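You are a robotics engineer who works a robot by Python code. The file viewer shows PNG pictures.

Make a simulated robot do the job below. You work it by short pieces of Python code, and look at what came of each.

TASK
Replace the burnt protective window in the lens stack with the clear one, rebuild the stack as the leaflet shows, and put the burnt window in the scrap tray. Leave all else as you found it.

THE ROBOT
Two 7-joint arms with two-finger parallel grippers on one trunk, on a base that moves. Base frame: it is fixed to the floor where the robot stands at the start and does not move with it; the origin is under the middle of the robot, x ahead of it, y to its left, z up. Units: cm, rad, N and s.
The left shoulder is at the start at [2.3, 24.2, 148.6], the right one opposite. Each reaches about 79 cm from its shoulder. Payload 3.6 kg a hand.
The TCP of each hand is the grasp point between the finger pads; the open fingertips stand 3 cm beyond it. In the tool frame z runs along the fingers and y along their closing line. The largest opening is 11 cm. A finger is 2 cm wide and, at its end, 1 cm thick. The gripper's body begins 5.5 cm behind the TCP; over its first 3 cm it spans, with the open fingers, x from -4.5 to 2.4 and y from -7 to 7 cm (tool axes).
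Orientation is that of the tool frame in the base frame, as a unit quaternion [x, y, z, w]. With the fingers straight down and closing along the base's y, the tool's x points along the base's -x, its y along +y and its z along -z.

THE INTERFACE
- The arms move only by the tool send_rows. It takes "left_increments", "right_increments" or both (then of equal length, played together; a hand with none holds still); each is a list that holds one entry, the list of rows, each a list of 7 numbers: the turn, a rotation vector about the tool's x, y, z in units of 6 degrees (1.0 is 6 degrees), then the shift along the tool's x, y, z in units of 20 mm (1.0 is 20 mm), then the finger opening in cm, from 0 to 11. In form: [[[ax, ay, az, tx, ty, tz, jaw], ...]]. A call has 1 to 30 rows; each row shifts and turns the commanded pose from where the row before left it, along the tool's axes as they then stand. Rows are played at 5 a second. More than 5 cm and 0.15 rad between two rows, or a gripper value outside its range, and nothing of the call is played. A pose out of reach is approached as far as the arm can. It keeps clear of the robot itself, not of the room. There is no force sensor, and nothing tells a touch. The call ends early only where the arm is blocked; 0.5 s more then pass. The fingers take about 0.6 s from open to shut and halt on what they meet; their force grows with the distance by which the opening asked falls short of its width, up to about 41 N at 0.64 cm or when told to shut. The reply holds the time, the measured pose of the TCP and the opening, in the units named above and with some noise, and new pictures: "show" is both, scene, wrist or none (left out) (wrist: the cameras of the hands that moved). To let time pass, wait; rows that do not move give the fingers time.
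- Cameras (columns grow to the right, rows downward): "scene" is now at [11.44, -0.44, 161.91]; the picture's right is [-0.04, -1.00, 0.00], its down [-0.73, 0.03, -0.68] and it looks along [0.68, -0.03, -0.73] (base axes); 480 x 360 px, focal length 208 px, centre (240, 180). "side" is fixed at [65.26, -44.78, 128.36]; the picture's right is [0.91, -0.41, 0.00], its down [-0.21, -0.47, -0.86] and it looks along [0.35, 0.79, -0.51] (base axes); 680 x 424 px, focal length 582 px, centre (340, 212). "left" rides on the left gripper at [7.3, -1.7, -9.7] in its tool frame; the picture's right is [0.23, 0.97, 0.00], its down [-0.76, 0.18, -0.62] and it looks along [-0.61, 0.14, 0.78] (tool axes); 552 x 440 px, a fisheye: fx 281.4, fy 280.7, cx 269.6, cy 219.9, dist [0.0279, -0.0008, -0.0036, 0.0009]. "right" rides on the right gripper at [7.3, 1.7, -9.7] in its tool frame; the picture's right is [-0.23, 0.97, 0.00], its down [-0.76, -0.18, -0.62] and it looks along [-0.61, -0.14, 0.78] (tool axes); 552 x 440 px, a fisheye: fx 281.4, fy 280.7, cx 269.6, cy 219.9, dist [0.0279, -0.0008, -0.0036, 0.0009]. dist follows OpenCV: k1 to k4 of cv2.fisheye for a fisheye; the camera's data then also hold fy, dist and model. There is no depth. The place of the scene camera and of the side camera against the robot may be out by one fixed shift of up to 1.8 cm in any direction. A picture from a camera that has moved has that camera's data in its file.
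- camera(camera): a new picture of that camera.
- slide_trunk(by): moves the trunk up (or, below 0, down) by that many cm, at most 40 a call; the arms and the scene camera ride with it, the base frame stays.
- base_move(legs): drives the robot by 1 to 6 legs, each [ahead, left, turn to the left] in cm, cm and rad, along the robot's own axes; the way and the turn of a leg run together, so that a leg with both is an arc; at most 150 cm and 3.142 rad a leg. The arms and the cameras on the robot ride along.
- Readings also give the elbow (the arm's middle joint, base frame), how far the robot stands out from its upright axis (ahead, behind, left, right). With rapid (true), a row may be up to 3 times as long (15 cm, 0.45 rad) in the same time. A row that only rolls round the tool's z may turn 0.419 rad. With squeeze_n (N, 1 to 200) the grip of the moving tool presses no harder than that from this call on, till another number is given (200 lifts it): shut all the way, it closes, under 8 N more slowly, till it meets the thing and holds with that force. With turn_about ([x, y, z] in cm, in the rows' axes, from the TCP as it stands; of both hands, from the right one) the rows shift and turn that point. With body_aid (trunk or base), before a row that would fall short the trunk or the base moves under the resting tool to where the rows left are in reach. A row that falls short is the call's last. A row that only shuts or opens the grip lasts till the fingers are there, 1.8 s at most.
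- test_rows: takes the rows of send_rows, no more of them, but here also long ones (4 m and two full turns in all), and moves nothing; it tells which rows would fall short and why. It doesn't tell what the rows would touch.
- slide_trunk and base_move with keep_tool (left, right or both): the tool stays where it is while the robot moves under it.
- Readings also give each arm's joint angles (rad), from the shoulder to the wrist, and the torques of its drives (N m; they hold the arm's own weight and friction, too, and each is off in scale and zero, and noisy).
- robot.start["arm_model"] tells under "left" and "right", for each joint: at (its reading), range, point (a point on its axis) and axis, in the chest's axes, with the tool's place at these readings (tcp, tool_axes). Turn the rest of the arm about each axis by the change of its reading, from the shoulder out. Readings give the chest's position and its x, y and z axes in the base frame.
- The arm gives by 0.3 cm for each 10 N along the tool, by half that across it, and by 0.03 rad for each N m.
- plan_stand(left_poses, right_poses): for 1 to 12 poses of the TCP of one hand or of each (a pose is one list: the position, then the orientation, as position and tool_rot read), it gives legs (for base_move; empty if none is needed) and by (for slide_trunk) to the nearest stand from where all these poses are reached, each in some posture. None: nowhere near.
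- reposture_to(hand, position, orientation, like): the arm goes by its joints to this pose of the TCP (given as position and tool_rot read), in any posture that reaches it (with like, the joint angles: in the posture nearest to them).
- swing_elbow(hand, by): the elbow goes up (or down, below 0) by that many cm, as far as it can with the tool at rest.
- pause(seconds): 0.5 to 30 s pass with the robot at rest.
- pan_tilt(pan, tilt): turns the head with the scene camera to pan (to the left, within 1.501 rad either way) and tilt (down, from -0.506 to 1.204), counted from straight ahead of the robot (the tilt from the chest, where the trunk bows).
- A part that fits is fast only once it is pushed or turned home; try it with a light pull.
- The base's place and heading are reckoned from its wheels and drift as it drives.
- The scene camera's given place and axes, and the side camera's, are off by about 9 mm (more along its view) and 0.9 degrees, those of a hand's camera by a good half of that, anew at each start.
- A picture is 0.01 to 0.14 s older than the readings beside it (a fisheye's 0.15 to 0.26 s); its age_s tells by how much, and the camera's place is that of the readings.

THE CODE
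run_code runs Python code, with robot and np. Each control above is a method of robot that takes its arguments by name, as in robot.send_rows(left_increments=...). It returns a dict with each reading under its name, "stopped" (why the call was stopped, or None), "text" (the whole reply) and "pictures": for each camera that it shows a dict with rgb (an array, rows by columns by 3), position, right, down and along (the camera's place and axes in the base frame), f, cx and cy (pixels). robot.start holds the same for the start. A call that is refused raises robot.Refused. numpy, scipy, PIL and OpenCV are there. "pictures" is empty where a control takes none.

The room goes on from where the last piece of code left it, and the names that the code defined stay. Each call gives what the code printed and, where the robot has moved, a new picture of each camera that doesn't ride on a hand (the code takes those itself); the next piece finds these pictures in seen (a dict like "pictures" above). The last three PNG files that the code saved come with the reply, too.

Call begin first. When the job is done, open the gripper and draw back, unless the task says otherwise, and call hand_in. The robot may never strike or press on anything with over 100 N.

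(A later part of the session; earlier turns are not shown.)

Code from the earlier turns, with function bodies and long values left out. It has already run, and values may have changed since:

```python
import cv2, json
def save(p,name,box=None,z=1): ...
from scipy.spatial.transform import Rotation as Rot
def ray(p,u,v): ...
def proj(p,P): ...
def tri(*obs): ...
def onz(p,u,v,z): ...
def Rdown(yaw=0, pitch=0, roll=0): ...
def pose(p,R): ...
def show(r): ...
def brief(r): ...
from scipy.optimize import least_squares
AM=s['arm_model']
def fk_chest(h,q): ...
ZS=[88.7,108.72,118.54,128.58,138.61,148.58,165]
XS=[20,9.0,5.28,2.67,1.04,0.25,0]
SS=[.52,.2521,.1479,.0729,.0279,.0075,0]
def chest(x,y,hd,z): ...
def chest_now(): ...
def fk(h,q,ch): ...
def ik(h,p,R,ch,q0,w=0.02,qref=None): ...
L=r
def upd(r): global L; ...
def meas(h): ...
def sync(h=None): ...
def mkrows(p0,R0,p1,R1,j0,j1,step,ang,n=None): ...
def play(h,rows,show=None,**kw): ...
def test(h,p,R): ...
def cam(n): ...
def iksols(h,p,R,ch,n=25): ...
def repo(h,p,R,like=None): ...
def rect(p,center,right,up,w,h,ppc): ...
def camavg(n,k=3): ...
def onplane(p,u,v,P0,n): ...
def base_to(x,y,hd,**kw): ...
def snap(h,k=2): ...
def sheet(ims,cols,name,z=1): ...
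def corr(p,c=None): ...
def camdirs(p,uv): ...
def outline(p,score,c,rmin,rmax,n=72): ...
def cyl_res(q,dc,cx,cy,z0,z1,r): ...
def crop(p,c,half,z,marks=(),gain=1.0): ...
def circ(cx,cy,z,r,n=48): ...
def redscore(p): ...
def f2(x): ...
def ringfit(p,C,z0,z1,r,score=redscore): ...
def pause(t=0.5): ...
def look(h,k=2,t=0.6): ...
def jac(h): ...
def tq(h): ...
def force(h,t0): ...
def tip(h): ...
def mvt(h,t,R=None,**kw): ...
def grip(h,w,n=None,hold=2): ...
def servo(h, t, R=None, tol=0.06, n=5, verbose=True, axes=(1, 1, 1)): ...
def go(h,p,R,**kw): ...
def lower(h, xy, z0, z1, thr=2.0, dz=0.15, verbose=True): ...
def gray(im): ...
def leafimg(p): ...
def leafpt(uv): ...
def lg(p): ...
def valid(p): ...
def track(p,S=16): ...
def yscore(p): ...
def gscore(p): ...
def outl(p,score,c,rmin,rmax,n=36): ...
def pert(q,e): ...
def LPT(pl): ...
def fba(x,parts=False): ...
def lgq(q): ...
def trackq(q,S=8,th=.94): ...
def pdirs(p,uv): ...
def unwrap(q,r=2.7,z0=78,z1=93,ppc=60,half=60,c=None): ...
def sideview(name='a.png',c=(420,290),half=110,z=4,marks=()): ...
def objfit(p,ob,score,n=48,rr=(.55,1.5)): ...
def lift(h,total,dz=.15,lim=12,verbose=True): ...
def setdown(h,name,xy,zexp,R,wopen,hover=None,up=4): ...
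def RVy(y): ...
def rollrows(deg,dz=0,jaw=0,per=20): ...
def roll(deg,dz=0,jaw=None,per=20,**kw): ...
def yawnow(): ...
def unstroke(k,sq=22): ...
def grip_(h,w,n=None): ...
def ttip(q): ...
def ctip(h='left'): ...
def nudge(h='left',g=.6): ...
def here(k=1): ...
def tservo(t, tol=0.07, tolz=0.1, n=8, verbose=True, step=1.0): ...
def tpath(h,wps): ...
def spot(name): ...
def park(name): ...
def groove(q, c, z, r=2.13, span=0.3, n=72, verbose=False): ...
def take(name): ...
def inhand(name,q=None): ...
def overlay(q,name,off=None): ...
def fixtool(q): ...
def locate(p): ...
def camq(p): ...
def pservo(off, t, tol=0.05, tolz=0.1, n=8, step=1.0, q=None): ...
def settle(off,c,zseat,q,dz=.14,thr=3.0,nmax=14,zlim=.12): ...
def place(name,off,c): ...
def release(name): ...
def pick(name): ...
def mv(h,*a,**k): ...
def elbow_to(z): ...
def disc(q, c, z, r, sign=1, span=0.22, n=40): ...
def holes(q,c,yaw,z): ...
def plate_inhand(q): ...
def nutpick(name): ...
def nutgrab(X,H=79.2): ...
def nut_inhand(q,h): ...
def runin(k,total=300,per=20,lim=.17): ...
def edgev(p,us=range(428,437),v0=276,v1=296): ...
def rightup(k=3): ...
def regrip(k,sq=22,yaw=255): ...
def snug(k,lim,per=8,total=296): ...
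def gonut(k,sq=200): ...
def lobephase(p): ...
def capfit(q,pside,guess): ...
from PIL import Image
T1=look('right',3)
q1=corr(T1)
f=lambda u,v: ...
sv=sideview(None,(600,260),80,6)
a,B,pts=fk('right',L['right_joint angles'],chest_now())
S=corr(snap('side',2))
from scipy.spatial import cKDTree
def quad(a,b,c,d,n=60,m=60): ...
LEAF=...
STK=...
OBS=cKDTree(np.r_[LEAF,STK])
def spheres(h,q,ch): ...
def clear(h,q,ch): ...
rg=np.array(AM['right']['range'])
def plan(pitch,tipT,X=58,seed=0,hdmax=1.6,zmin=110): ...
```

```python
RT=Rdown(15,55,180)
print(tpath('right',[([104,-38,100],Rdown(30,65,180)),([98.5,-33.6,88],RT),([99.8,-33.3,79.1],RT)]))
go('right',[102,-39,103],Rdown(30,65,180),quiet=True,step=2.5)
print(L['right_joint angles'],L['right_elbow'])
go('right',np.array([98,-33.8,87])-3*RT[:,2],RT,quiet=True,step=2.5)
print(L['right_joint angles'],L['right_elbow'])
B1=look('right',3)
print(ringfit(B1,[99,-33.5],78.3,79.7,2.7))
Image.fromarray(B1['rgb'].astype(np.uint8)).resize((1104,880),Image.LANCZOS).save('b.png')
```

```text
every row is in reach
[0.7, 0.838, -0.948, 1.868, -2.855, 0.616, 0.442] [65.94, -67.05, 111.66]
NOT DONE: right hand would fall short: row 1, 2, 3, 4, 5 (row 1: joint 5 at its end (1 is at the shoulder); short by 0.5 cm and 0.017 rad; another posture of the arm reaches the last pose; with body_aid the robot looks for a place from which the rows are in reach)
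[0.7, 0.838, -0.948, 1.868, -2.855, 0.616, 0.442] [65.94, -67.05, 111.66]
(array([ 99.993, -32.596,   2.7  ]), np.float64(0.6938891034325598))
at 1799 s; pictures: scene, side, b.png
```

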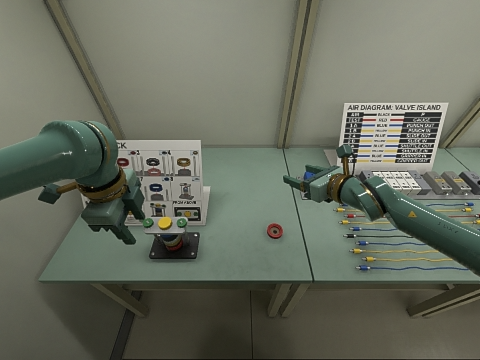

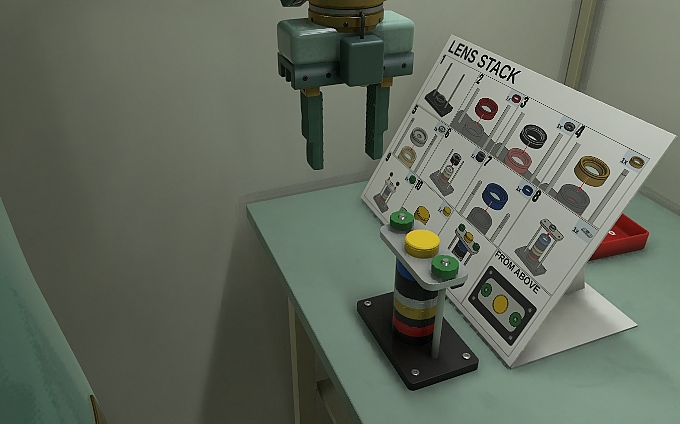

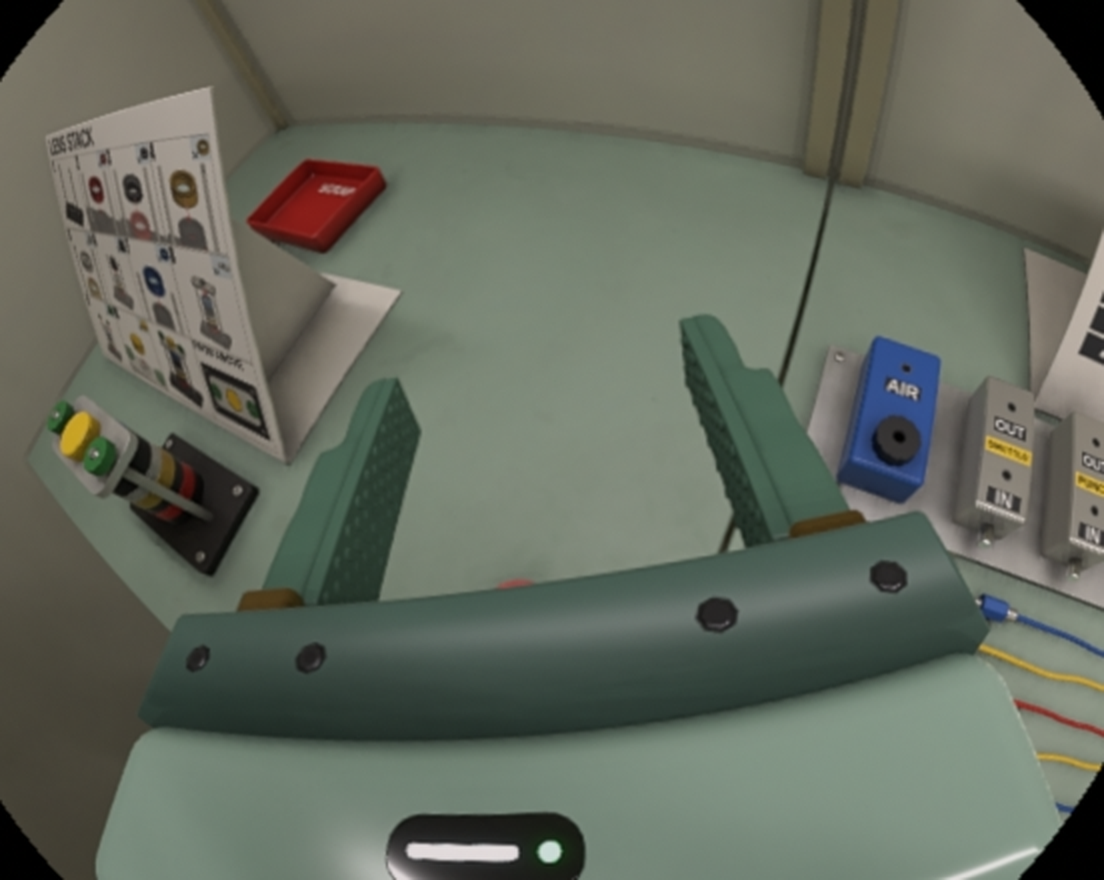

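```python
chT=chest(58,-32,1.17,110);RTr=Rdown(92,55,180);pT=np.array([131,10,79.4])-3*RTr[:,2]
print('tray')
for mg,qq,el in iksols('right',pT,RTr,chT,50):
    c=clear('right',qq,chT)[0];print('%.2f'%mg,qq.round(2),el.round(0),'clear %.1f'%c.min(),c.argmin())
print('pick')
for mg,qq,el in iksols('right',np.array([99.8,-33.3,79.1])-3*RT[:,2],RT,chest_now(),30):
    print('%.2f'%mg,qq.round(2),el.round(0))
```

```text
tray
0.93 [ 1.33  1.12 -1.44  0.96 -0.73  0.68 -1.48] [115. -29. 102.] clear 4.5 17
0.93 [ 1.25  1.11 -1.29  0.96 -0.86  0.7  -1.43] [114. -29. 102.] clear 4.5 17
0.93 [ 1.21  1.11 -1.22  0.96 -0.92  0.72 -1.41] [114. -29. 101.] clear 4.5 17
0.93 [ 1.19  1.1  -1.18  0.96 -0.95  0.73 -1.4 ] [114. -29. 101.] clear 4.5 17
0.93 [ 1.19  1.1  -1.18  0.96 -0.95  0.73 -1.4 ] [114. -29. 101.] clear 4.5 17
0.93 [ 1.13  1.09 -1.08  0.96 -1.04  0.75 -1.37] [114. -30. 100.] clear 4.5 17
0.93 [ 1.13  1.09 -1.07  0.96 -1.05  0.75 -1.37] [114. -30. 100.] clear 4.5 17
0.93 [ 1.08  1.08 -0.97  0.96 -1.13  0.78 -1.34] [114. -30.  99.] clear 4.5 17
0.93 [ 1.06  1.07 -0.93  0.96 -1.17  0.79 -1.33] [114. -30.  99.] clear 4.5 17
0.93 [ 1.06  1.07 -0.92  0.96 -1.17  0.8  -1.33] [114. -30.  99.] clear 4.5 17
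0.93 [ 1.01  1.05 -0.84  0.96 -1.25  0.82 -1.32] [114. -30.  99.] clear 4.5 17
0.93 [ 1.01  1.05 -0.83  0.96 -1.26  0.83 -1.32] [113. -30.  98.] clear 4.5 17
0.93 [ 0.97  1.03 -0.73  0.96 -1.35  0.86 -1.3 ] [113. -30.  98.] clear 4.5 17
0.93 [ 0.88  0.96 -0.48  0.96 -1.58  0.97 -1.29] [112. -29.  96.] clear 4.5 17
0.93 [ 0.85  0.92 -0.38  0.96 -1.68  1.01 -1.29] [112. -29.  95.] clear 4.5 17
0.93 [ 0.85  0.92 -0.36  0.96 -1.69  1.02 -1.29] [112. -29.  95.] clear 4.5 17
0.93 [ 0.84  0.91 -0.34  0.96 -1.72  1.04 -1.3 ] [112. -29.  95.] clear 4.5 17
0.93 [ 0.83  0.88 -0.27  0.96 -1.79  1.07 -1.3 ] [111. -29.  94.] clear 4.5 17
0.93 [ 0.82  0.86 -0.22  0.96 -1.84  1.1  -1.31] [111. -28.  94.] clear 4.5 17
0.93 [ 0.81  0.84 -0.18  0.96 -1.88  1.12 -1.32] [111. -28.  93.] clear 4.5 17
0.91 [ 0.81  0.81 -0.12  0.96 -1.95  1.16 -1.33] [110. -28.  93.] clear 4.5 17
0.84 [ 1.49  1.12 -1.72  0.96 -0.48  0.64 -1.6 ] [115. -28. 104.] clear 4.5 17
0.73 [ 1.55  1.11 -1.84  0.96 -0.37  0.63 -1.65] [115. -28. 105.] clear 4.5 17
0.66 [ 0.94  1.01 -0.67  0.96  2.2  -0.89  2.31] [113. -30.  97.] clear 4.5 17
0.65 [ 1.16  0.25  1.14  0.96  0.82 -1.85  2.25] [103. -14.  93.] clear -3.5 8
0.65 [ 0.89  0.97 -0.52  0.96  2.1  -0.95  2.35] [112. -29.  96.] clear 4.5 17
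0.64 [ 0.88  0.96 -0.48  0.96  2.07 -0.97  2.37] [112. -29.  96.] clear 4.5 17
0.58 [ 0.94  0.41  0.67  0.96  1.24 -1.67  2.42] [105. -19.  90.] clear 1.2 8
0.55 [ 1.65  0.25  2.01  0.96 -0.18 -1.69  1.69] [105.  -9. 103.] clear -5.0 9
0.55 [ 1.58  0.23  1.9   0.96  2.03  1.74 -2.45] [104.  -9. 102.] clear -4.9 9
0.53 [ 0.81  0.68  0.15  0.96  1.63 -1.34  2.47] [109. -26.  91.] clear 4.5 17
0.53 [ 0.82  0.64  0.23  0.96  1.58 -1.39  2.48] [108. -25.  90.] clear 4.5 17
0.48 [ 1.37  0.2   1.51  0.96  2.39  1.86 -2.29] [103. -10.  97.] clear -4.4 8
0.47 [ 1.69  1.09 -2.1   0.96 -0.11  0.62 -1.79] [115. -27. 106.] clear 4.5 17
0.33 [ 1.29  0.21  1.37  0.96  2.53  1.87 -2.21] [103. -11.  95.] clear -4.6 8
0.31 [ 1.77  1.06 -2.25  0.96  0.05  0.63 -1.88] [115. -26. 107.] clear 4.5 17
0.31 [ 1.18  1.1  -1.16  0.96  2.55 -0.73  2.13] [114. -29. 101.] clear 4.5 17
0.30 [ 1.27  0.21  1.34  0.96  2.56  1.87 -2.19] [103. -12.  95.] clear -4.5 8
0.23 [ 1.8   0.35  2.33  0.96  1.68  1.5  -2.54] [107. -11. 107.] clear -5.0 9
0.22 [ 1.81  0.36  2.35  0.96  1.67  1.49 -2.54] [107. -11. 107.] clear -5.0 9
0.18 [ 1.83  1.03 -2.39  0.96 -2.61 -0.65  1.5 ] [115. -26. 108.] clear 4.5 17
0.16 [ 1.84  0.39  2.41  0.96  1.62  1.44 -2.54] [108. -11. 108.] clear -4.9 9
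0.02 [ 1.14  0.26  1.09  0.96  2.84  1.84 -2.03] [103. -14.  92.] clear -3.1 8
pick
0.91 [ 0.62  0.51 -1.34  1.43 -0.16 -0.77 -1.51] [ 66. -58. 105.]
0.91 [ 0.82  0.52 -1.66  1.43 -0.15 -0.85 -1.2 ] [ 70. -59. 108.]
0.89 [ 0.55  0.49 -1.22  1.43 -0.16 -0.74 -1.63] [ 65. -58. 104.]
0.86 [ 0.46  0.46 -1.08  1.43 -0.15 -0.7  -1.78] [ 63. -57. 103.]
0.85 [ 0.45  0.45 -1.06  1.43 -0.15 -0.7  -1.8 ] [ 63. -57. 102.]
0.75 [ 0.31  0.35 -0.8   1.43 -0.09 -0.64 -2.14] [ 60. -54. 100.]
0.51 [ 1.07  0.46 -2.05  1.43 -0.09 -0.95 -0.85] [ 75. -57. 112.]
0.32 [ 0.86  0.52 -1.72  1.43  2.55  0.86  1.54] [ 71. -59. 109.]
0.31 [ 0.76  0.52 -1.55  1.43  2.56  0.82  1.41] [ 69. -59. 107.]
0.30 [ 0.72  0.52 -1.49  1.43  2.56  0.81  1.36] [ 68. -59. 106.]
0.27 [ 0.57  0.5  -1.25  1.43  2.59  0.75  1.16] [ 66. -58. 104.]
0.14 [ 0.31  0.35 -0.8   1.43  2.72  0.64  0.68] [ 60. -54. 100.]
0.12 [ 0.29  0.33 -0.76  1.43  2.74  0.63  0.63] [ 60. -54. 100.]
0.05 [ 0.09 -0.35  0.19  1.43  0.45 -0.65  2.51] [ 55. -35. 100.]
at 1799 s; pictures: none, as the robot has not moved
```

```python
for yaw in(30,45,60,75):
    R_=Rdown(yaw,55,180);d_=np.array([np.cos(np.radians(yaw)),np.sin(np.radians(yaw)),0])
    for z in(79.1,100):
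        qq,e=ik('right',np.array([99,-33.5,z])+.8*d_-3*R_[:,2],R_,chest_now(),np.array([0.9,.6,-1.4,1.3,0.5,0.8,-2.0]))
        pts=fk('right',qq,chest_now())[2];print(yaw,z,qq.round(2),'%.3f'%e,pts[3].round(0),pts[5].round(0))
r=upd(robot.pan_tilt(pan=-1.0,tilt=1.204));pause();P1=cam('scene') if False else snap('scene',1)
r=upd(robot.pan_tilt(pan=0.0,tilt=1.204));pause();P2=snap('scene',1)
sheet([cv2.resize(P1['rgb'],None,fx=2,fy=2,interpolation=cv2.INTER_CUBIC),cv2.resize(P2['rgb'],None,fx=2,fy=2,interpolation=cv2.INTER_CUBIC)],2,'a.png')
r=upd(robot.pan_tilt(pan=0.0,tilt=0.8))
```

```text
30 79.1 [ 0.56  0.55 -1.19  1.39  0.01 -0.39 -2.08] 0.000 [ 65. -60. 105.] [ 84. -42.  92.]
30 100 [ 1.12  0.85 -1.49  2.02  0.55 -0.89 -1.86] 0.000 [ 71. -67. 118.] [ 84. -42. 113.]
45 79.1 [ 0.81  0.61 -1.52  1.28  0.18 -0.05 -2.3 ] 0.000 [ 69. -61. 109.] [ 87. -46.  92.]
45 100 [ 1.4   0.89 -1.81  1.92  0.66 -0.44 -2.18] 0.000 [ 72. -68. 123.] [ 87. -46. 113.]
60 79.1 [ 1.01  0.56 -1.82  1.1  -0.01  0.33 -2.24] 0.000 [ 73. -60. 112.] [ 90. -48.  92.]
60 100 [ 1.72  0.79 -2.23  1.77 -0.22  0.08 -1.5 ] 0.001 [ 75. -66. 129.] [ 90. -48. 113.]
75 79.1 [ 1.07  0.44 -1.94  0.82 -0.23  0.77 -2.31] 0.001 [ 75. -57. 112.] [ 95. -50.  92.]
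75 100 [ 1.69  0.75 -2.19  1.57 -0.29  0.5  -1.79] 0.000 [ 75. -65. 128.] [ 95. -50. 113.]
at 1804 s; pictures: scene, side, a.png
```

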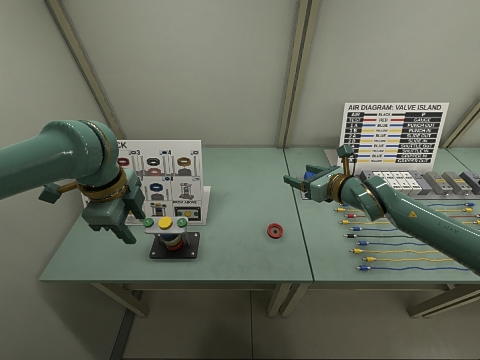

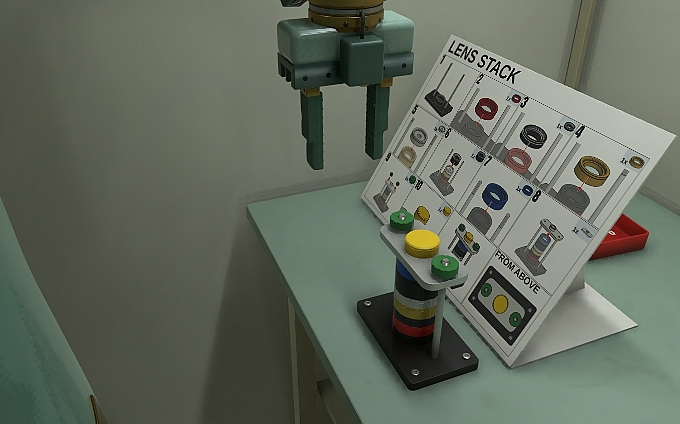

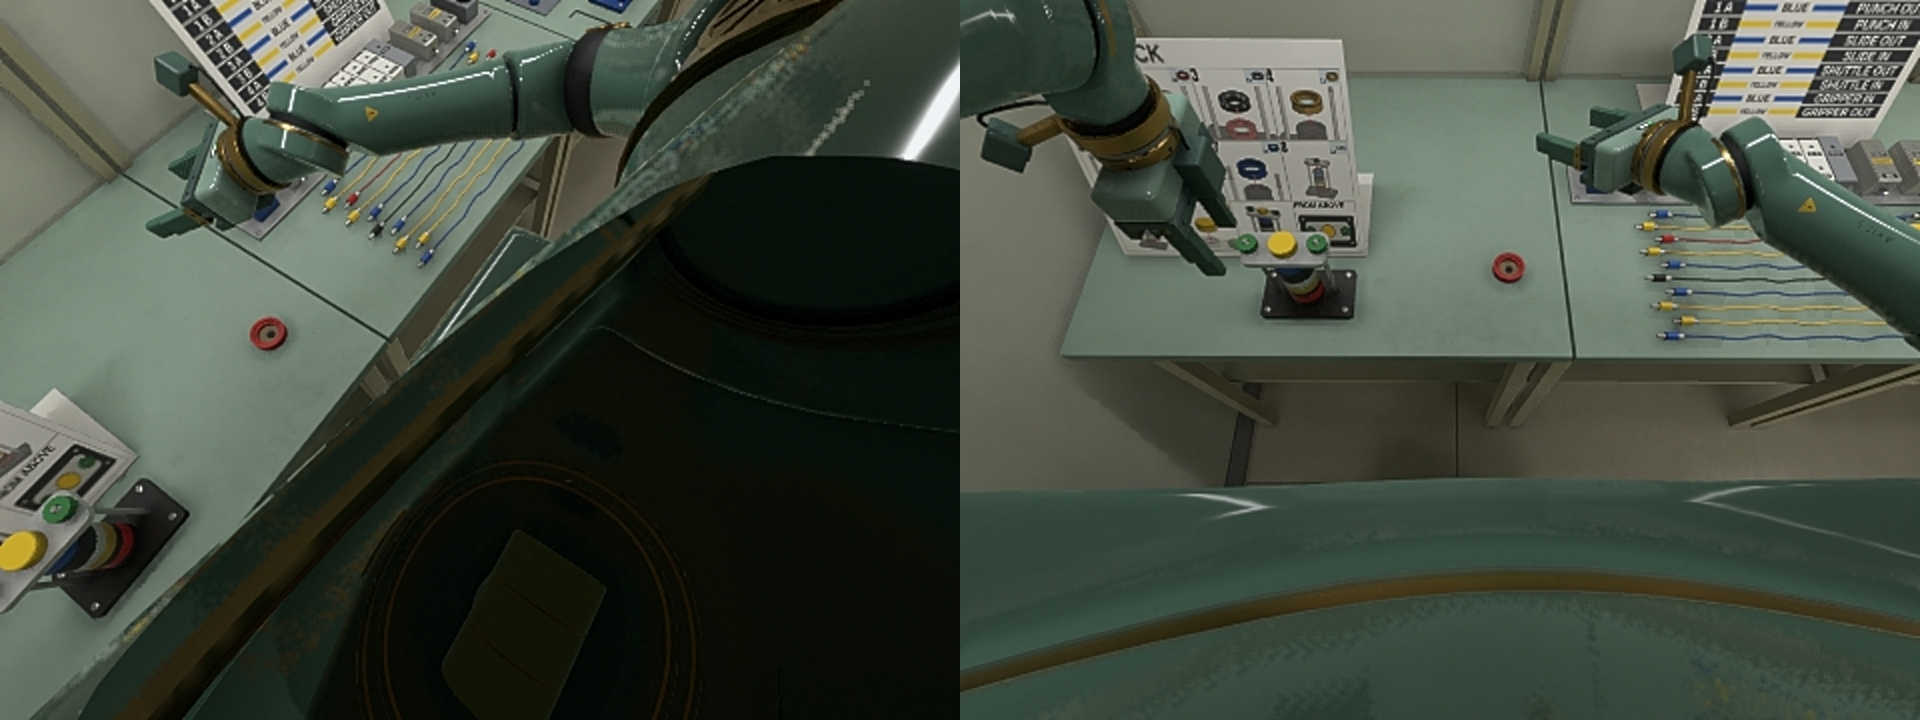

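```python
RT=Rdown(75,55,180);dT=np.array([np.cos(np.radians(75)),np.sin(np.radians(75)),0])
pH=np.array([99,-35.5,101])-3*RT[:,2]
qH,e=ik('right',pH,RT,chest_now(),np.array([1.3,.75,-1.7,1.5,-.6,.6,-1.6]));print(qH,e)
q0=np.array(L['right_joint angles'])
for t in np.linspace(0,1,6):
    c,S_,a,B,pts=clear('right',q0*(1-t)+qH*t,chest_now());print(a.round(0),'clear %.1f'%c.min(),'low %.1f'%(S_[:,2]-S_[:,3]).min())
repo('right',pH,RT,qH)
print(tpath('right',[(np.array([99,-33.5,86])-1*dT,RT),(np.array([99,-33.5,79.1])+.8*dT,RT)]))
```

```text
[ 1.504  0.885 -1.867  1.578 -0.785  0.647 -1.512] 1.6678569728150764e-05
[102. -39. 103.] clear 29.8 low 101.5
[100. -37. 100.] clear 28.4 low 100.2
[ 99. -35.  99.] clear 28.3 low 99.6
[ 97. -35.  99.] clear 29.4 low 99.8
[ 97. -36. 100.] clear 31.4 low 100.9
[ 98. -38. 103.] clear 34.1 low 102.9
right [ 98.33 -37.81 102.63] [1.464, 0.888, -1.813, 1.573, -0.845, 0.665, -1.478] elbow [72.3, -68.23, 124.27] [57.1, 32.4, 54.8, 53.7]
every row is in reach
at 1807 s; pictures: scene, side
```

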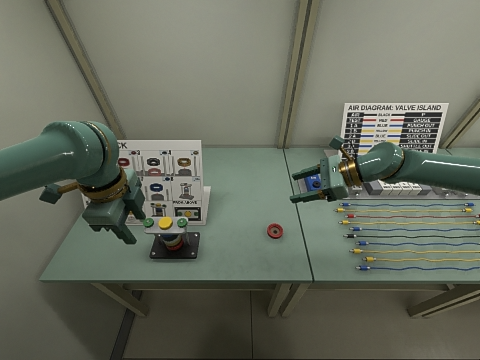

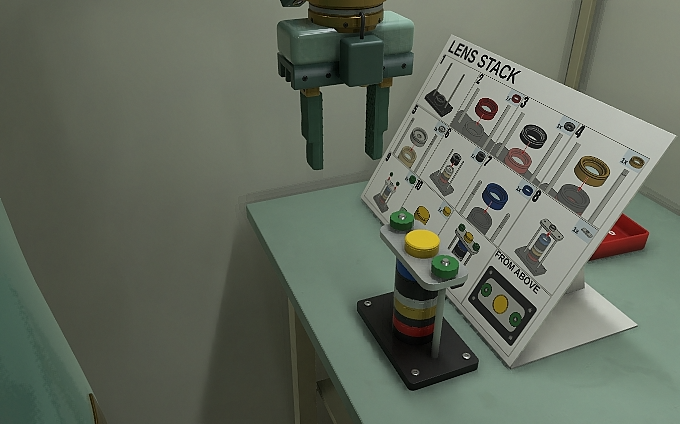

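```python
mvt('right',np.array([99,-33.5,85])-3.5*dT,RT,quiet=True,step=2.0)
print(L['right_joint angles'],L['right_elbow'])
B1=look('right',3)
g,s=ringfit(B1,[99,-33.5],78.3,79.7,2.7);print(g,s)
qq=corr(B1);th=np.linspace(0,2*np.pi,40)
circ=lambda c,z,r:np.stack([c[0]+r*np.cos(th),c[1]+r*np.sin(th),np.full_like(th,z)],1)
c=proj(qq,[g[0],g[1],79.7])[0]
sheet([cv2.resize(B1['rgb'],(1004,800),interpolation=cv2.INTER_CUBIC),crop(B1,c,80,5,[(proj(qq,circ(g,79.7,2.7)),(0,255,255))],1.3)],2,'a.png')
```

```text
[1.023, 0.709, -1.607, 1.155, -0.752, 0.744, -1.943] [71.31, -63.89, 114.08]
[ 98.927 -33.294   2.616] 0.021638247134441832
Traceback (most recent call last):
  File "code119", line 8, in <module>
    sheet([cv2.resize(B1['rgb'],(1004,800),interpolation=cv2.INTER_CUBIC),crop(B1,c,80,5,[(proj(qq,circ(g,79.7,2.7)),(0,255,255))],1.3)],2,'a.png')
    ~~~~~^^^^^^^^^^^^^^^^^^^^^^^^^^^^^^^^^^^^^^^^^^^^^^^^^^^^^^^^^^^^^^^^^^^^^^^^^^^^^^^^^^^^^^^^^^^^^^^^^^^^^^^^^^^^^^^^^^^^^^^^^^^^^^^^^^^^^^^^^^
  File "code23", line 13, in sheet
    for i,m in enumerate(ims):S[i//cols*h:i//cols*h+h,i%cols*w:i%cols*w+w]=m
                              ~^^^^^^^^^^^^^^^^^^^^^^^^^^^^^^^^^^^^^^^^^^^
ValueError: could not broadcast input array from shape (800,800,3) into shape (800,1004,3)
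at 1810 s; pictures: scene, side
```

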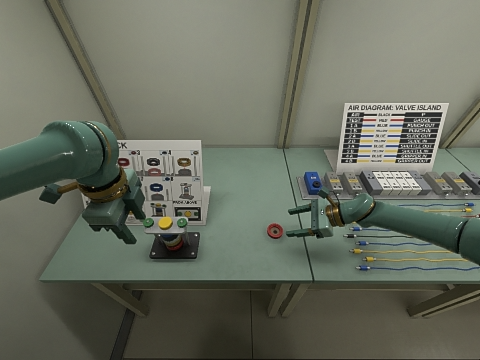

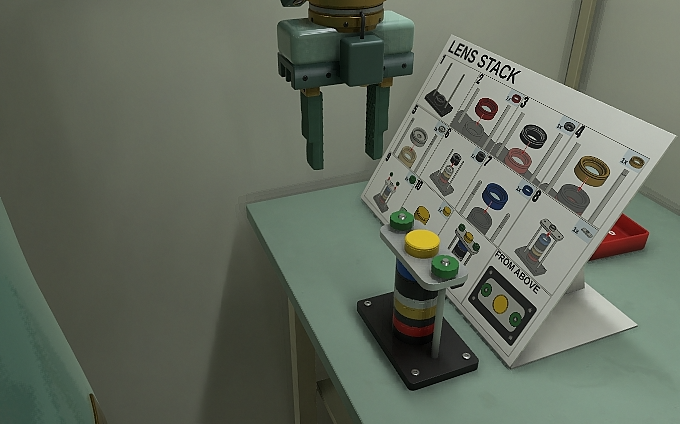

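```python
gC=g[:2].copy()
mvt('right',np.r_[gC,81.5]+.8*dT,RT,quiet=True,step=1.2)
B2=look('right',3);g2,s=ringfit(B2,gC,78.3,79.7,2.7);print(g2,s,tip('right'))
t_,lg=lower('right',(np.r_[gC,0]+.8*dT)[:2],80.0,79.25,thr=2.5)
B3=look('right',3)
print(L['right_joint angles'],L['right_elbow'])
sheet([crop(B2,(270,215),130,3.5,gain=1.3),crop(B3,(270,215),130,3.5,gain=1.3)],2,'a.png')
```

```text
[ 98.941 -33.175   2.599] 0.02366601713071818 [ 99.01  -32.536  81.438]
[[ 99.17  -32.456  79.728   0.885   0.497  -0.753]
 [ 99.26  -32.446  79.498   0.534   0.148  -0.197]
 [ 99.06  -32.436  79.438   0.171  -0.142  -0.112]
 [ 99.12  -32.386  79.318   0.325  -0.259  -0.015]
 [ 99.095 -32.49   79.123   0.086  -0.22   -0.036]]
[0.935, 0.469, -1.578, 0.833, -0.702, 0.792, -2.098] [73.13, -57.21, 109.68]
at 1821 s; pictures: scene, side, a.png
```

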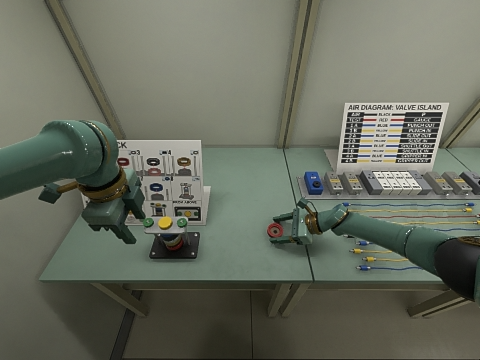

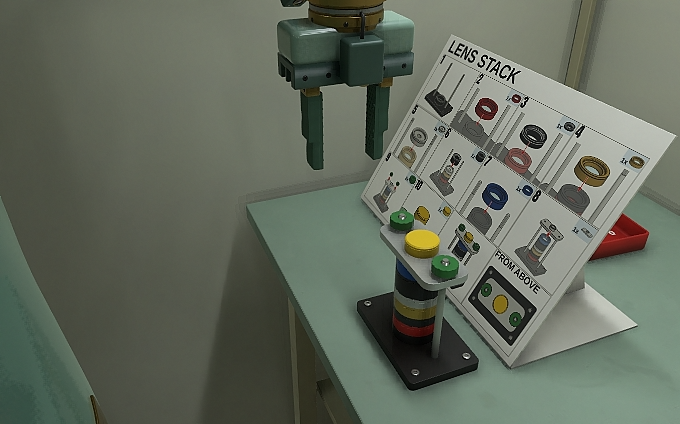

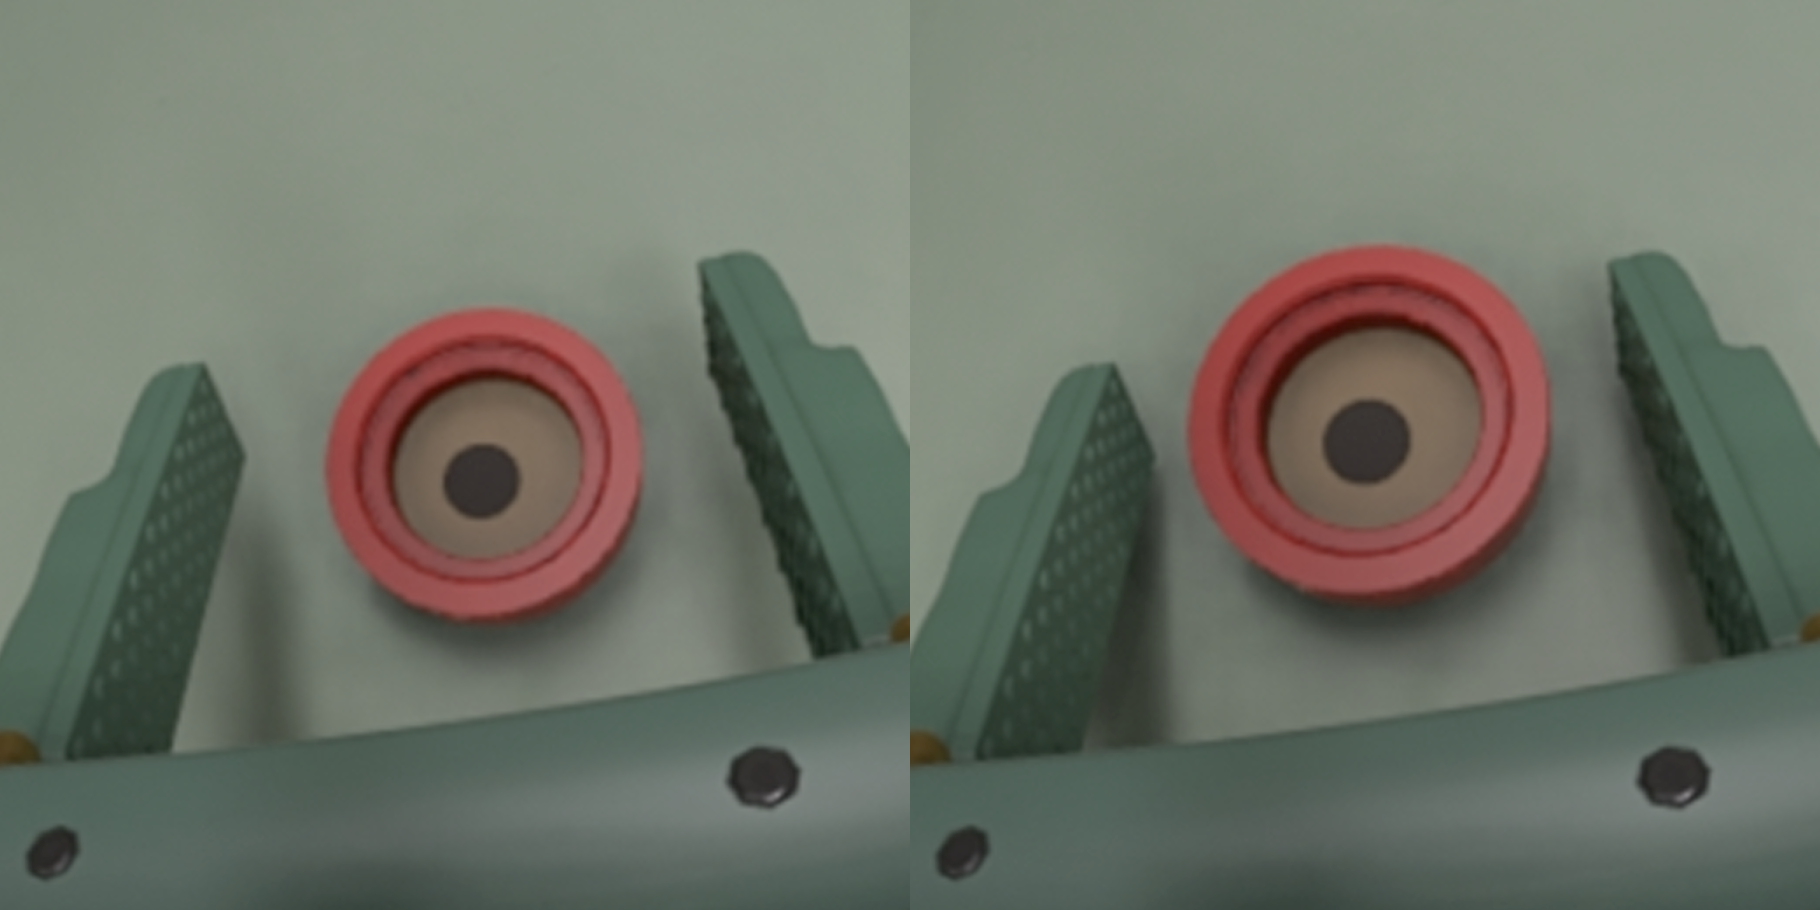

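```python
mv('right',d=.25*dT,quiet=True);pause()
grip('right',0,18,hold=3)
tp0=tip('right');print(tp0)
B4=look('right',2)
mv('right',d=[0,0,2],quiet=True,step=.7)
mv('right',d=[0,0,4],quiet=True,step=1.5)
B5=look('right',2);print(L['right_grip_width'],tip('right'))
sheet([crop(B4,(270,215),130,3.5,gain=1.3),crop(B5,(270,215),130,3.5,gain=1.3)],2,'a.png')
```

```text
grip 5.2
[ 99.209 -32.22   79.115]
5.2 [ 99.339 -32.1    85.055]
at 1828 s; pictures: scene, side, a.png
```

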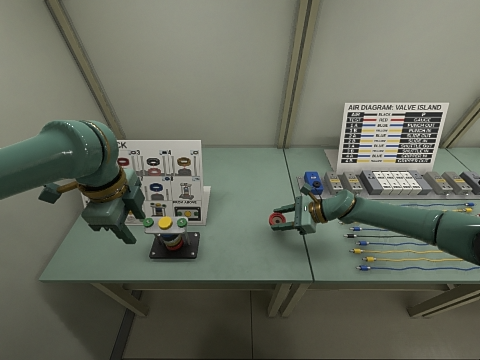

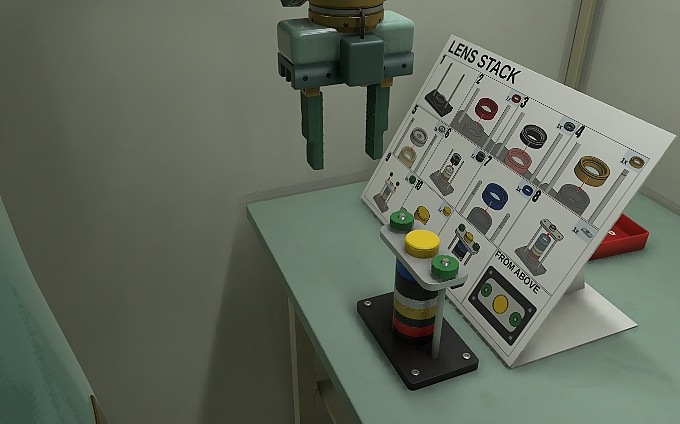

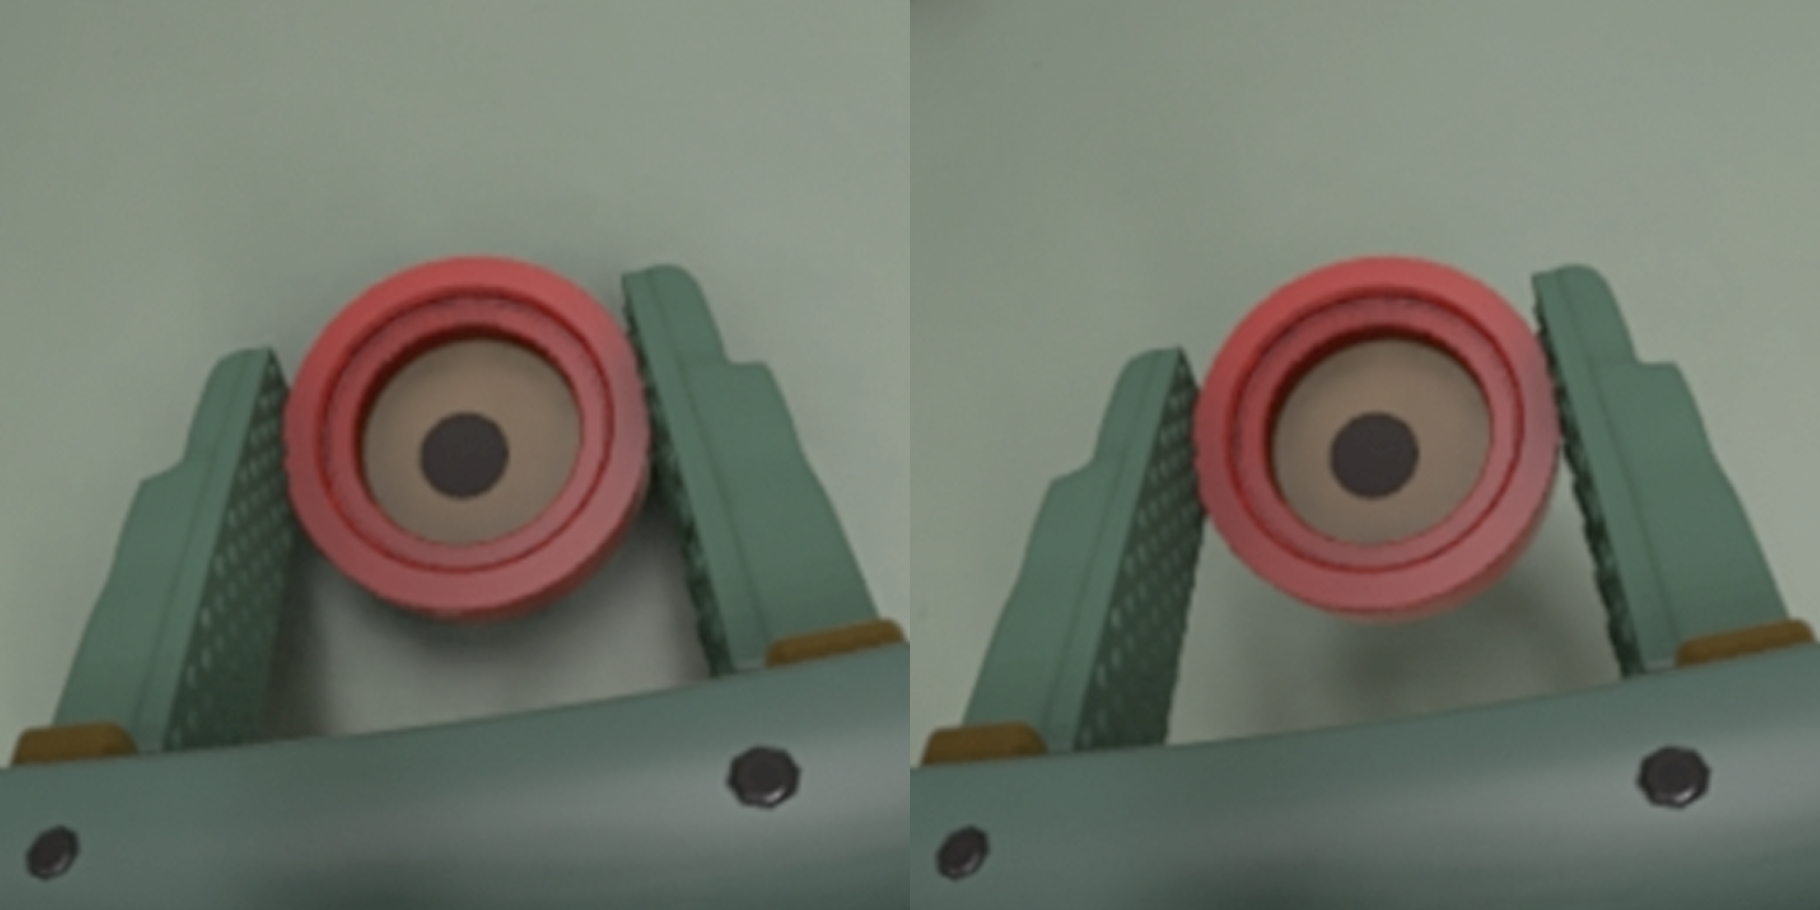

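```python
mvt('right',[99,-34,101],RT,quiet=True,step=2.0)
print(L['right_joint angles'],L['right_elbow'],L['right_grip_width'])
base_to(22,-30,L['robot x, y, heading'][2])
W1=look('left',2)
r=upd(robot.pan_tilt(pan=-1.5,tilt=0.75));pause();P1=snap('scene',1)
r=upd(robot.pan_tilt(pan=0.0,tilt=0.8))
Image.fromarray(W1['rgb']).resize((1104,880),Image.LANCZOS).save('b.png')
Image.fromarray(P1['rgb']).resize((960,720),Image.LANCZOS).save('a.png')
brief(L)
```

```text
[1.482, 0.864, -1.834, 1.597, -0.853, 0.616, -1.424] [72.74, -67.47, 124.72] 5.2
base [22.09, -29.63, -0.011] [56.2, 30.6, 54.8, 53.3]
stopped None | time_s 1837.2 | left_position [60.95, -6.76, 105.8] | left_tool_rot [0.717, 0.697, 0.0, 0.0] | left_grip_width 5.0 | left_elbow [46.05, 18.03, 122.78] | right_position [73.32, -44.82, 102.62] | right_tool_rot [0.704, 0.541, 0.366, -0.28] | right_grip_width 5.2 | right_joint angles [1.48, 0.864, -1.833, 1.595, -0.852, 0.616, -1.428] | right_elbow [47.77, -75.99, 124.81] | trunk travel left (down, up) [-40.5, 35.8] | robot x, y, heading [22.13, -29.61, -0.011] | stands out [56.2, 30.6, 54.8, 53.3] | chest position [24.36, -29.88, 129.11] | chest x [0.9975, -0.0101, -0.0706]
at 1837 s; pictures: scene, side, b.png, a.png
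```

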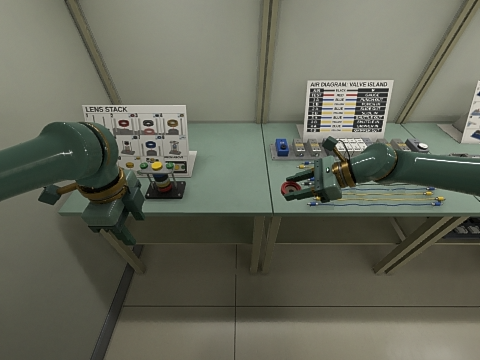

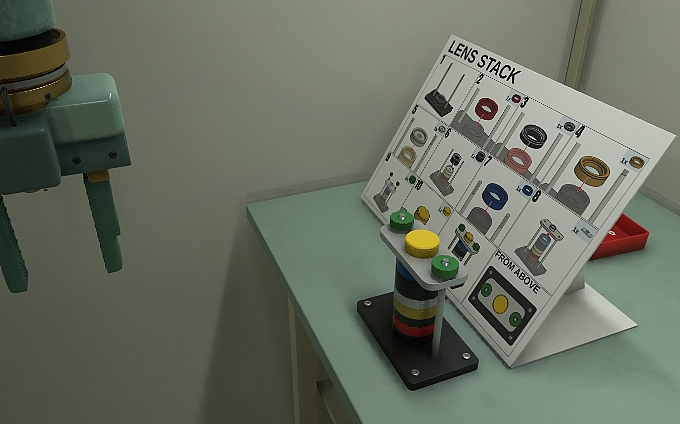

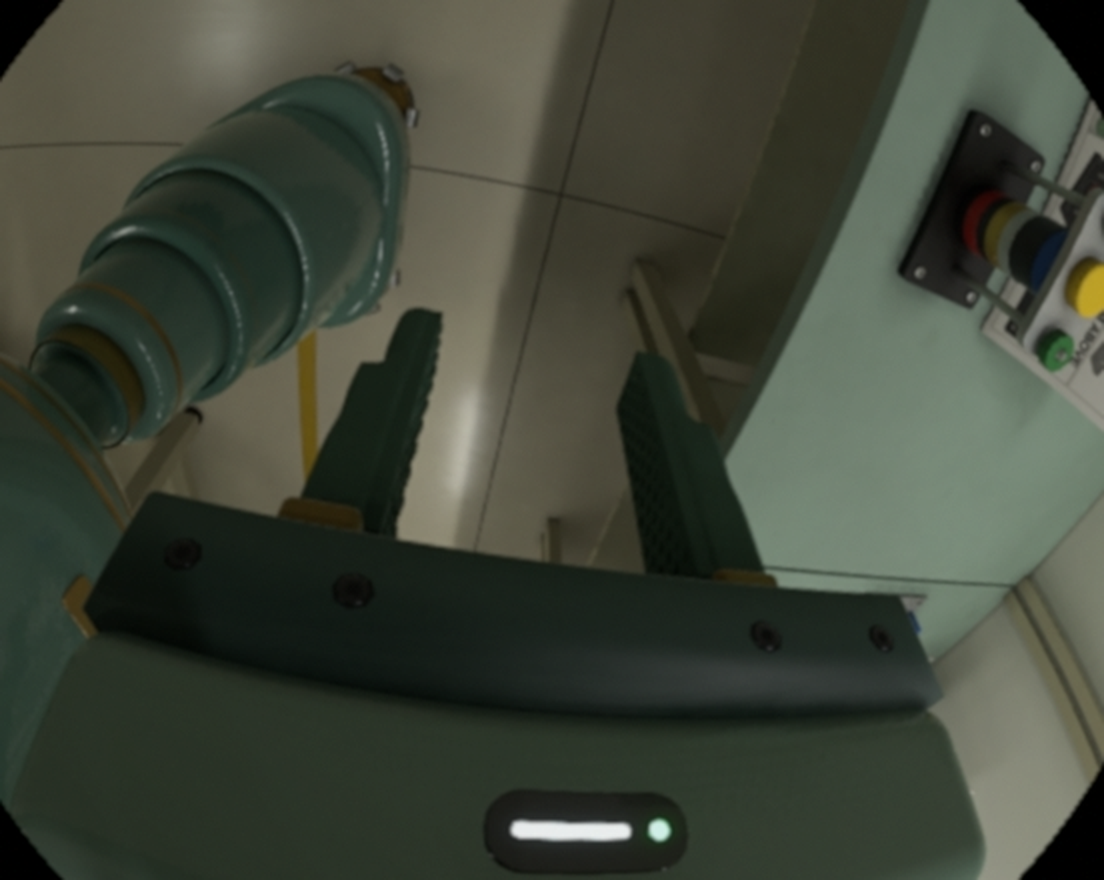

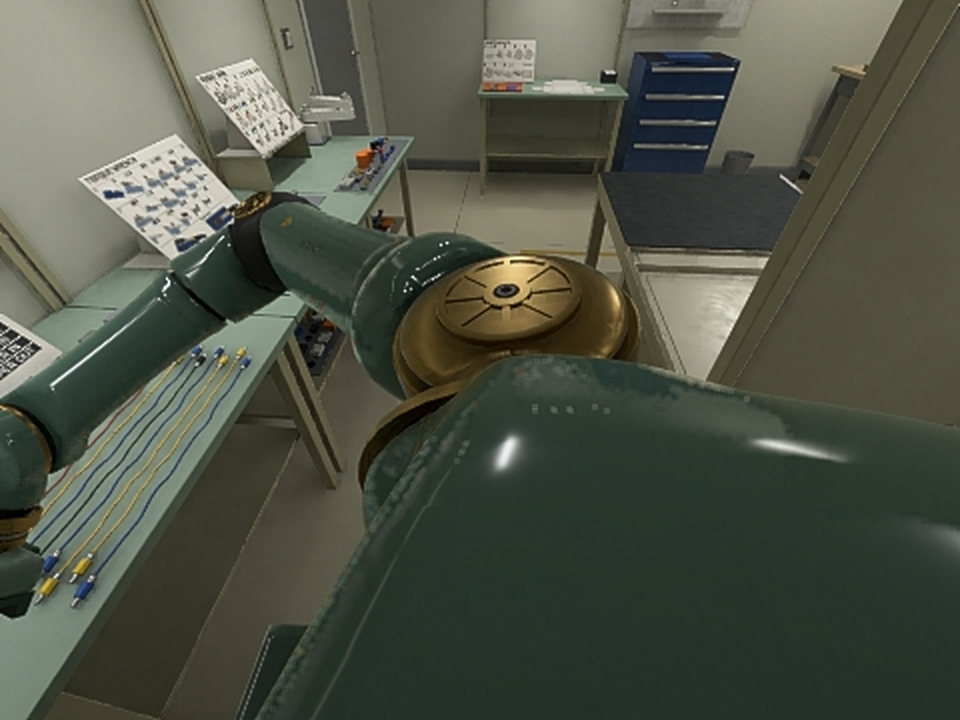

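```python
w=corr(W1);g=lambda u,v:((u+.5)/2-.5,(v+.5)/2-.5)
for n,uv,z in [('foot of frame',(196,416),0),('left wheel a',(392,68),8),('left wheel b',(415,115),8),('left wheel c',(345,66),8),('right wheel',(398,278),8),('right wheel b',(378,310),8),('base r',(350,325),20),('bench leg',(640,262),0),('bench leg b',(628,293),0),('yellow line',(305,340),0),('yellow line',(310,470),0),('shelf edge',(725,236),25)]:
    print(n,onz(w,*g(*uv),z))
print('table corners',onz(P1,300,86,80),onz(P1,316,124,80),'post dir',ray(P1,352,185),ray(P1,452,0))
save(crop(W1,(130,140),130,4,gain=1.5),'a.png')
```

```text
foot of frame [ -20.185 -101.085    0.   ]
left wheel a [34.555 -5.703  8.   ]
left wheel b [ 39.916 -14.086   8.   ]
left wheel c [25.693 -6.007  8.   ]
right wheel [ 39.89  -47.884   8.   ]
right wheel b [ 36.014 -56.013   8.   ]
base r [ 33.122 -53.794  20.   ]
bench leg [ 90.045 -37.908   0.   ]
bench leg b [ 89.47  -45.728   0.   ]
yellow line [ 16.003 -71.063  -0.   ]
yellow line [  14.776 -114.88     0.   ]
shelf edge [ 96.509 -21.288  25.   ]
table corners [ -13.098 -229.689   80.   ] [ -13.131 -162.086   80.   ] post dir (array([ 26.8 , -40.34, 143.12]), array([-0.433, -0.658, -0.616])) (array([ 26.8 , -40.34, 143.12]), array([-0.559, -0.829, -0.03 ]))
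at 1837 s; pictures: a.png
```

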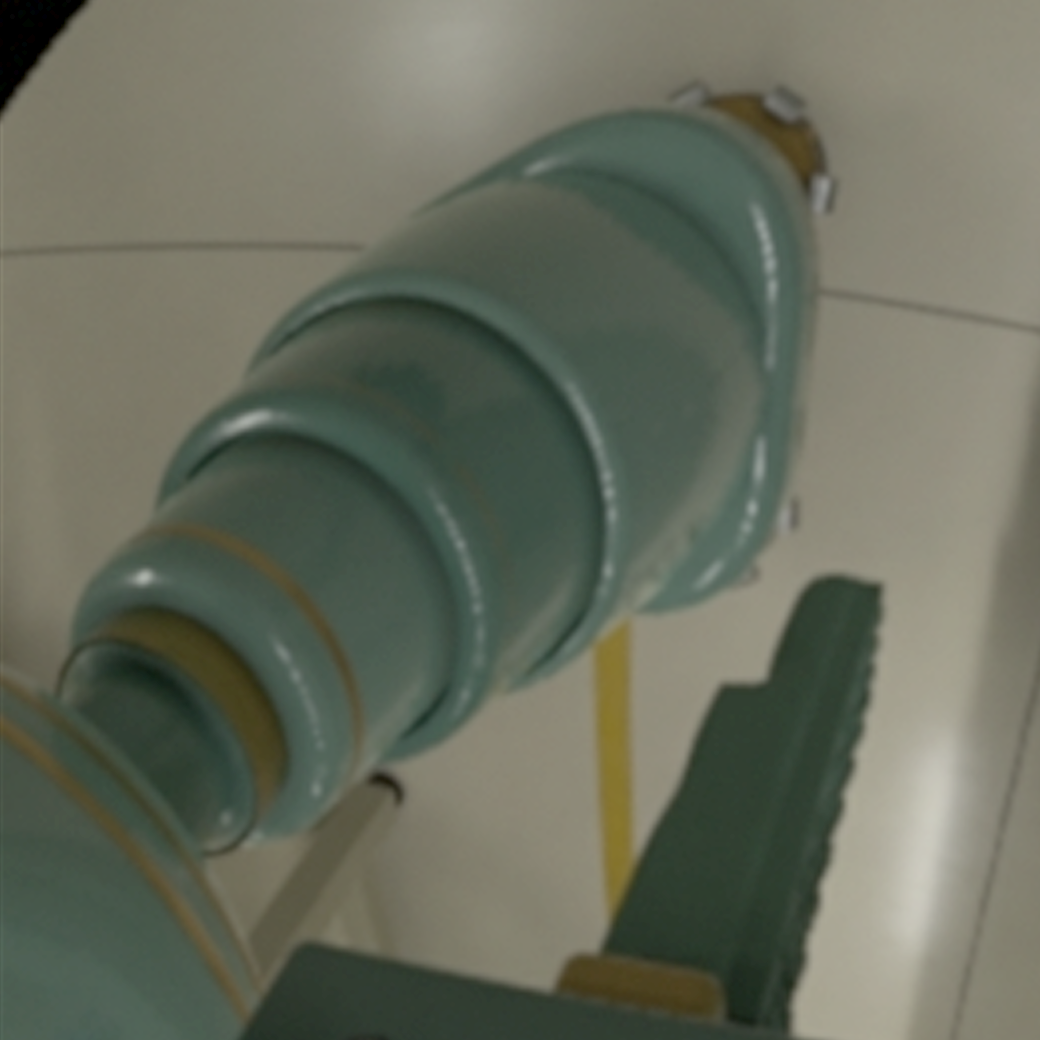

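```python
def wheelgap(X,Y,H):
    P=[]
    for a0 in(-60,60,180):
        for da in np.linspace(-16,16,9):
            a=H+np.radians(a0+da);P.append([X+31*np.cos(a),Y+31*np.sin(a)])
    P=np.array(P);d=np.hypot(np.maximum(0,88-P[:,0]),np.maximum(0,np.maximum(P[:,1]+37,-48-P[:,1])));return d.min()
RTr=Rdown(92,55,180);pT=np.array([131.3,10,79.4])-3*RTr[:,2]
for X,Y,H,Z in[(58,-32,1.17,110),(57,-27,1.17,110),(56,-27,1.17,110),(55,-28,1.17,110),(56,-24,1.1,110),(57,-25,1.17,112),(55,-25,1.17,107),(55,-22,1.0,107)]:
    ch=chest(X,Y,H,Z);out=[]
    for q0 in([1.7,1.09,-2.1,.96,-.1,.62,-1.8],[1.25,1.1,-1.3,.96,-.86,.7,-1.43],[.85,.92,-.38,.96,-1.68,1.0,-1.3]):
        qq,e=ik('right',pT,RTr,ch,np.array(q0));c,S_,a,B,pts=clear('right',qq,ch);out.append('el%s arm %.1f hand %.1f'%(pts[3].round(0),c[:15].min(),c[15:].min()))
    print((X,Y,H,Z),'wheel %.1f'%wheelgap(X,Y,H),'q4 %.2f e %.2f'%(qq[3],e),out)
```

```text
(58, -32, 1.17, 110) wheel 0.2 q4 0.94 e 0.00 ['el[115. -27. 106.] arm 5.6 hand 4.8', 'el[114. -29. 101.] arm 7.1 hand 4.8', 'el[112. -29.  95.] arm 7.3 hand 4.8']
(57, -27, 1.17, 110) wheel 5.2 q4 1.03 e 0.00 ['el[114. -26. 107.] arm 4.9 hand 4.8', 'el[114. -28. 102.] arm 6.3 hand 4.8', 'el[111. -28.  95.] arm 6.8 hand 4.8']
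(56, -27, 1.17, 110) wheel 5.4 q4 0.96 e 0.00 ['el[113. -25. 106.] arm 4.2 hand 4.8', 'el[113. -27. 102.] arm 5.8 hand 4.8', 'el[110. -27.  96.] arm 6.1 hand 4.8']
(55, -28, 1.17, 110) wheel 4.8 q4 0.84 e 0.00 ['el[112. -24. 106.] arm 3.5 hand 4.8', 'el[112. -26. 102.] arm 5.1 hand 4.8', 'el[109. -26.  96.] arm 5.1 hand 4.8']
(56, -24, 1.1, 110) wheel 6.3 q4 0.99 e 0.00 ['el[113. -25. 106.] arm 4.2 hand 4.8', 'el[113. -27. 102.] arm 5.8 hand 4.8', 'el[110. -27.  95.] arm 5.9 hand 4.8']
(57, -25, 1.17, 112) wheel 7.2 q4 0.99 e 0.00 ['el[114. -25. 108.] arm 4.0 hand 4.8', 'el[113. -27. 104.] arm 5.6 hand 4.8', 'el[111. -27.  97.] arm 5.9 hand 4.8']
(55, -25, 1.17, 107) wheel 7.6 q4 1.08 e 0.00 ['el[113. -26. 105.] arm 4.7 hand 4.8', 'el[113. -27. 101.] arm 5.9 hand 4.8', 'el[110. -27.  94.] arm 6.5 hand 4.8']
(55, -22, 1.0, 107) wheel 6.2 q4 1.03 e 0.00 ['el[113. -26. 105.] arm 4.7 hand 4.8', 'el[112. -28. 100.] arm 6.2 hand 4.8', 'el[110. -27.  93.] arm 6.3 hand 4.8']
at 1837 s; pictures: none, as the robot has not moved
```

```python
base_to(22,-26,1.17)
print(meas('right')[0],meas('left')[0],L['right_elbow'],L['left_elbow'])
upd(robot.slide_trunk(by=-20));sync();brief(L)
```

```text
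base [21.39, -25.94, 1.193] [56.2, 30.4, 54.8, 53.3]
[ 54.23  16.2  102.71] [ 14.28  18.59 105.92] [74.17, -18.5, 124.64] [-14.02, 13.71, 122.54]
stopped None | time_s 1844.4 | left_position [14.16, 18.55, 86.0] | left_tool_rot [0.198, 0.98, 0.0, 0.0] | left_grip_width 5.0 | left_elbow [-14.68, 18.0, 104.46] | right_position [54.09, 16.27, 82.74] | right_tool_rot [0.275, 0.844, 0.144, -0.437] | right_grip_width 5.2 | right_joint angles [1.285, 1.023, -1.381, 1.881, -1.421, 0.703, -1.044] | right_elbow [77.37, -19.09, 99.4] | trunk travel left (down, up) [-20.5, 55.8] | robot x, y, heading [21.38, -25.95, 1.193] | stands out [56.2, 30.4, 56.6, 56.3] | chest position [24.95, -17.93, 109.1] | chest x [0.3592, 0.9002, -0.2461]
at 1844 s; pictures: scene, side
```

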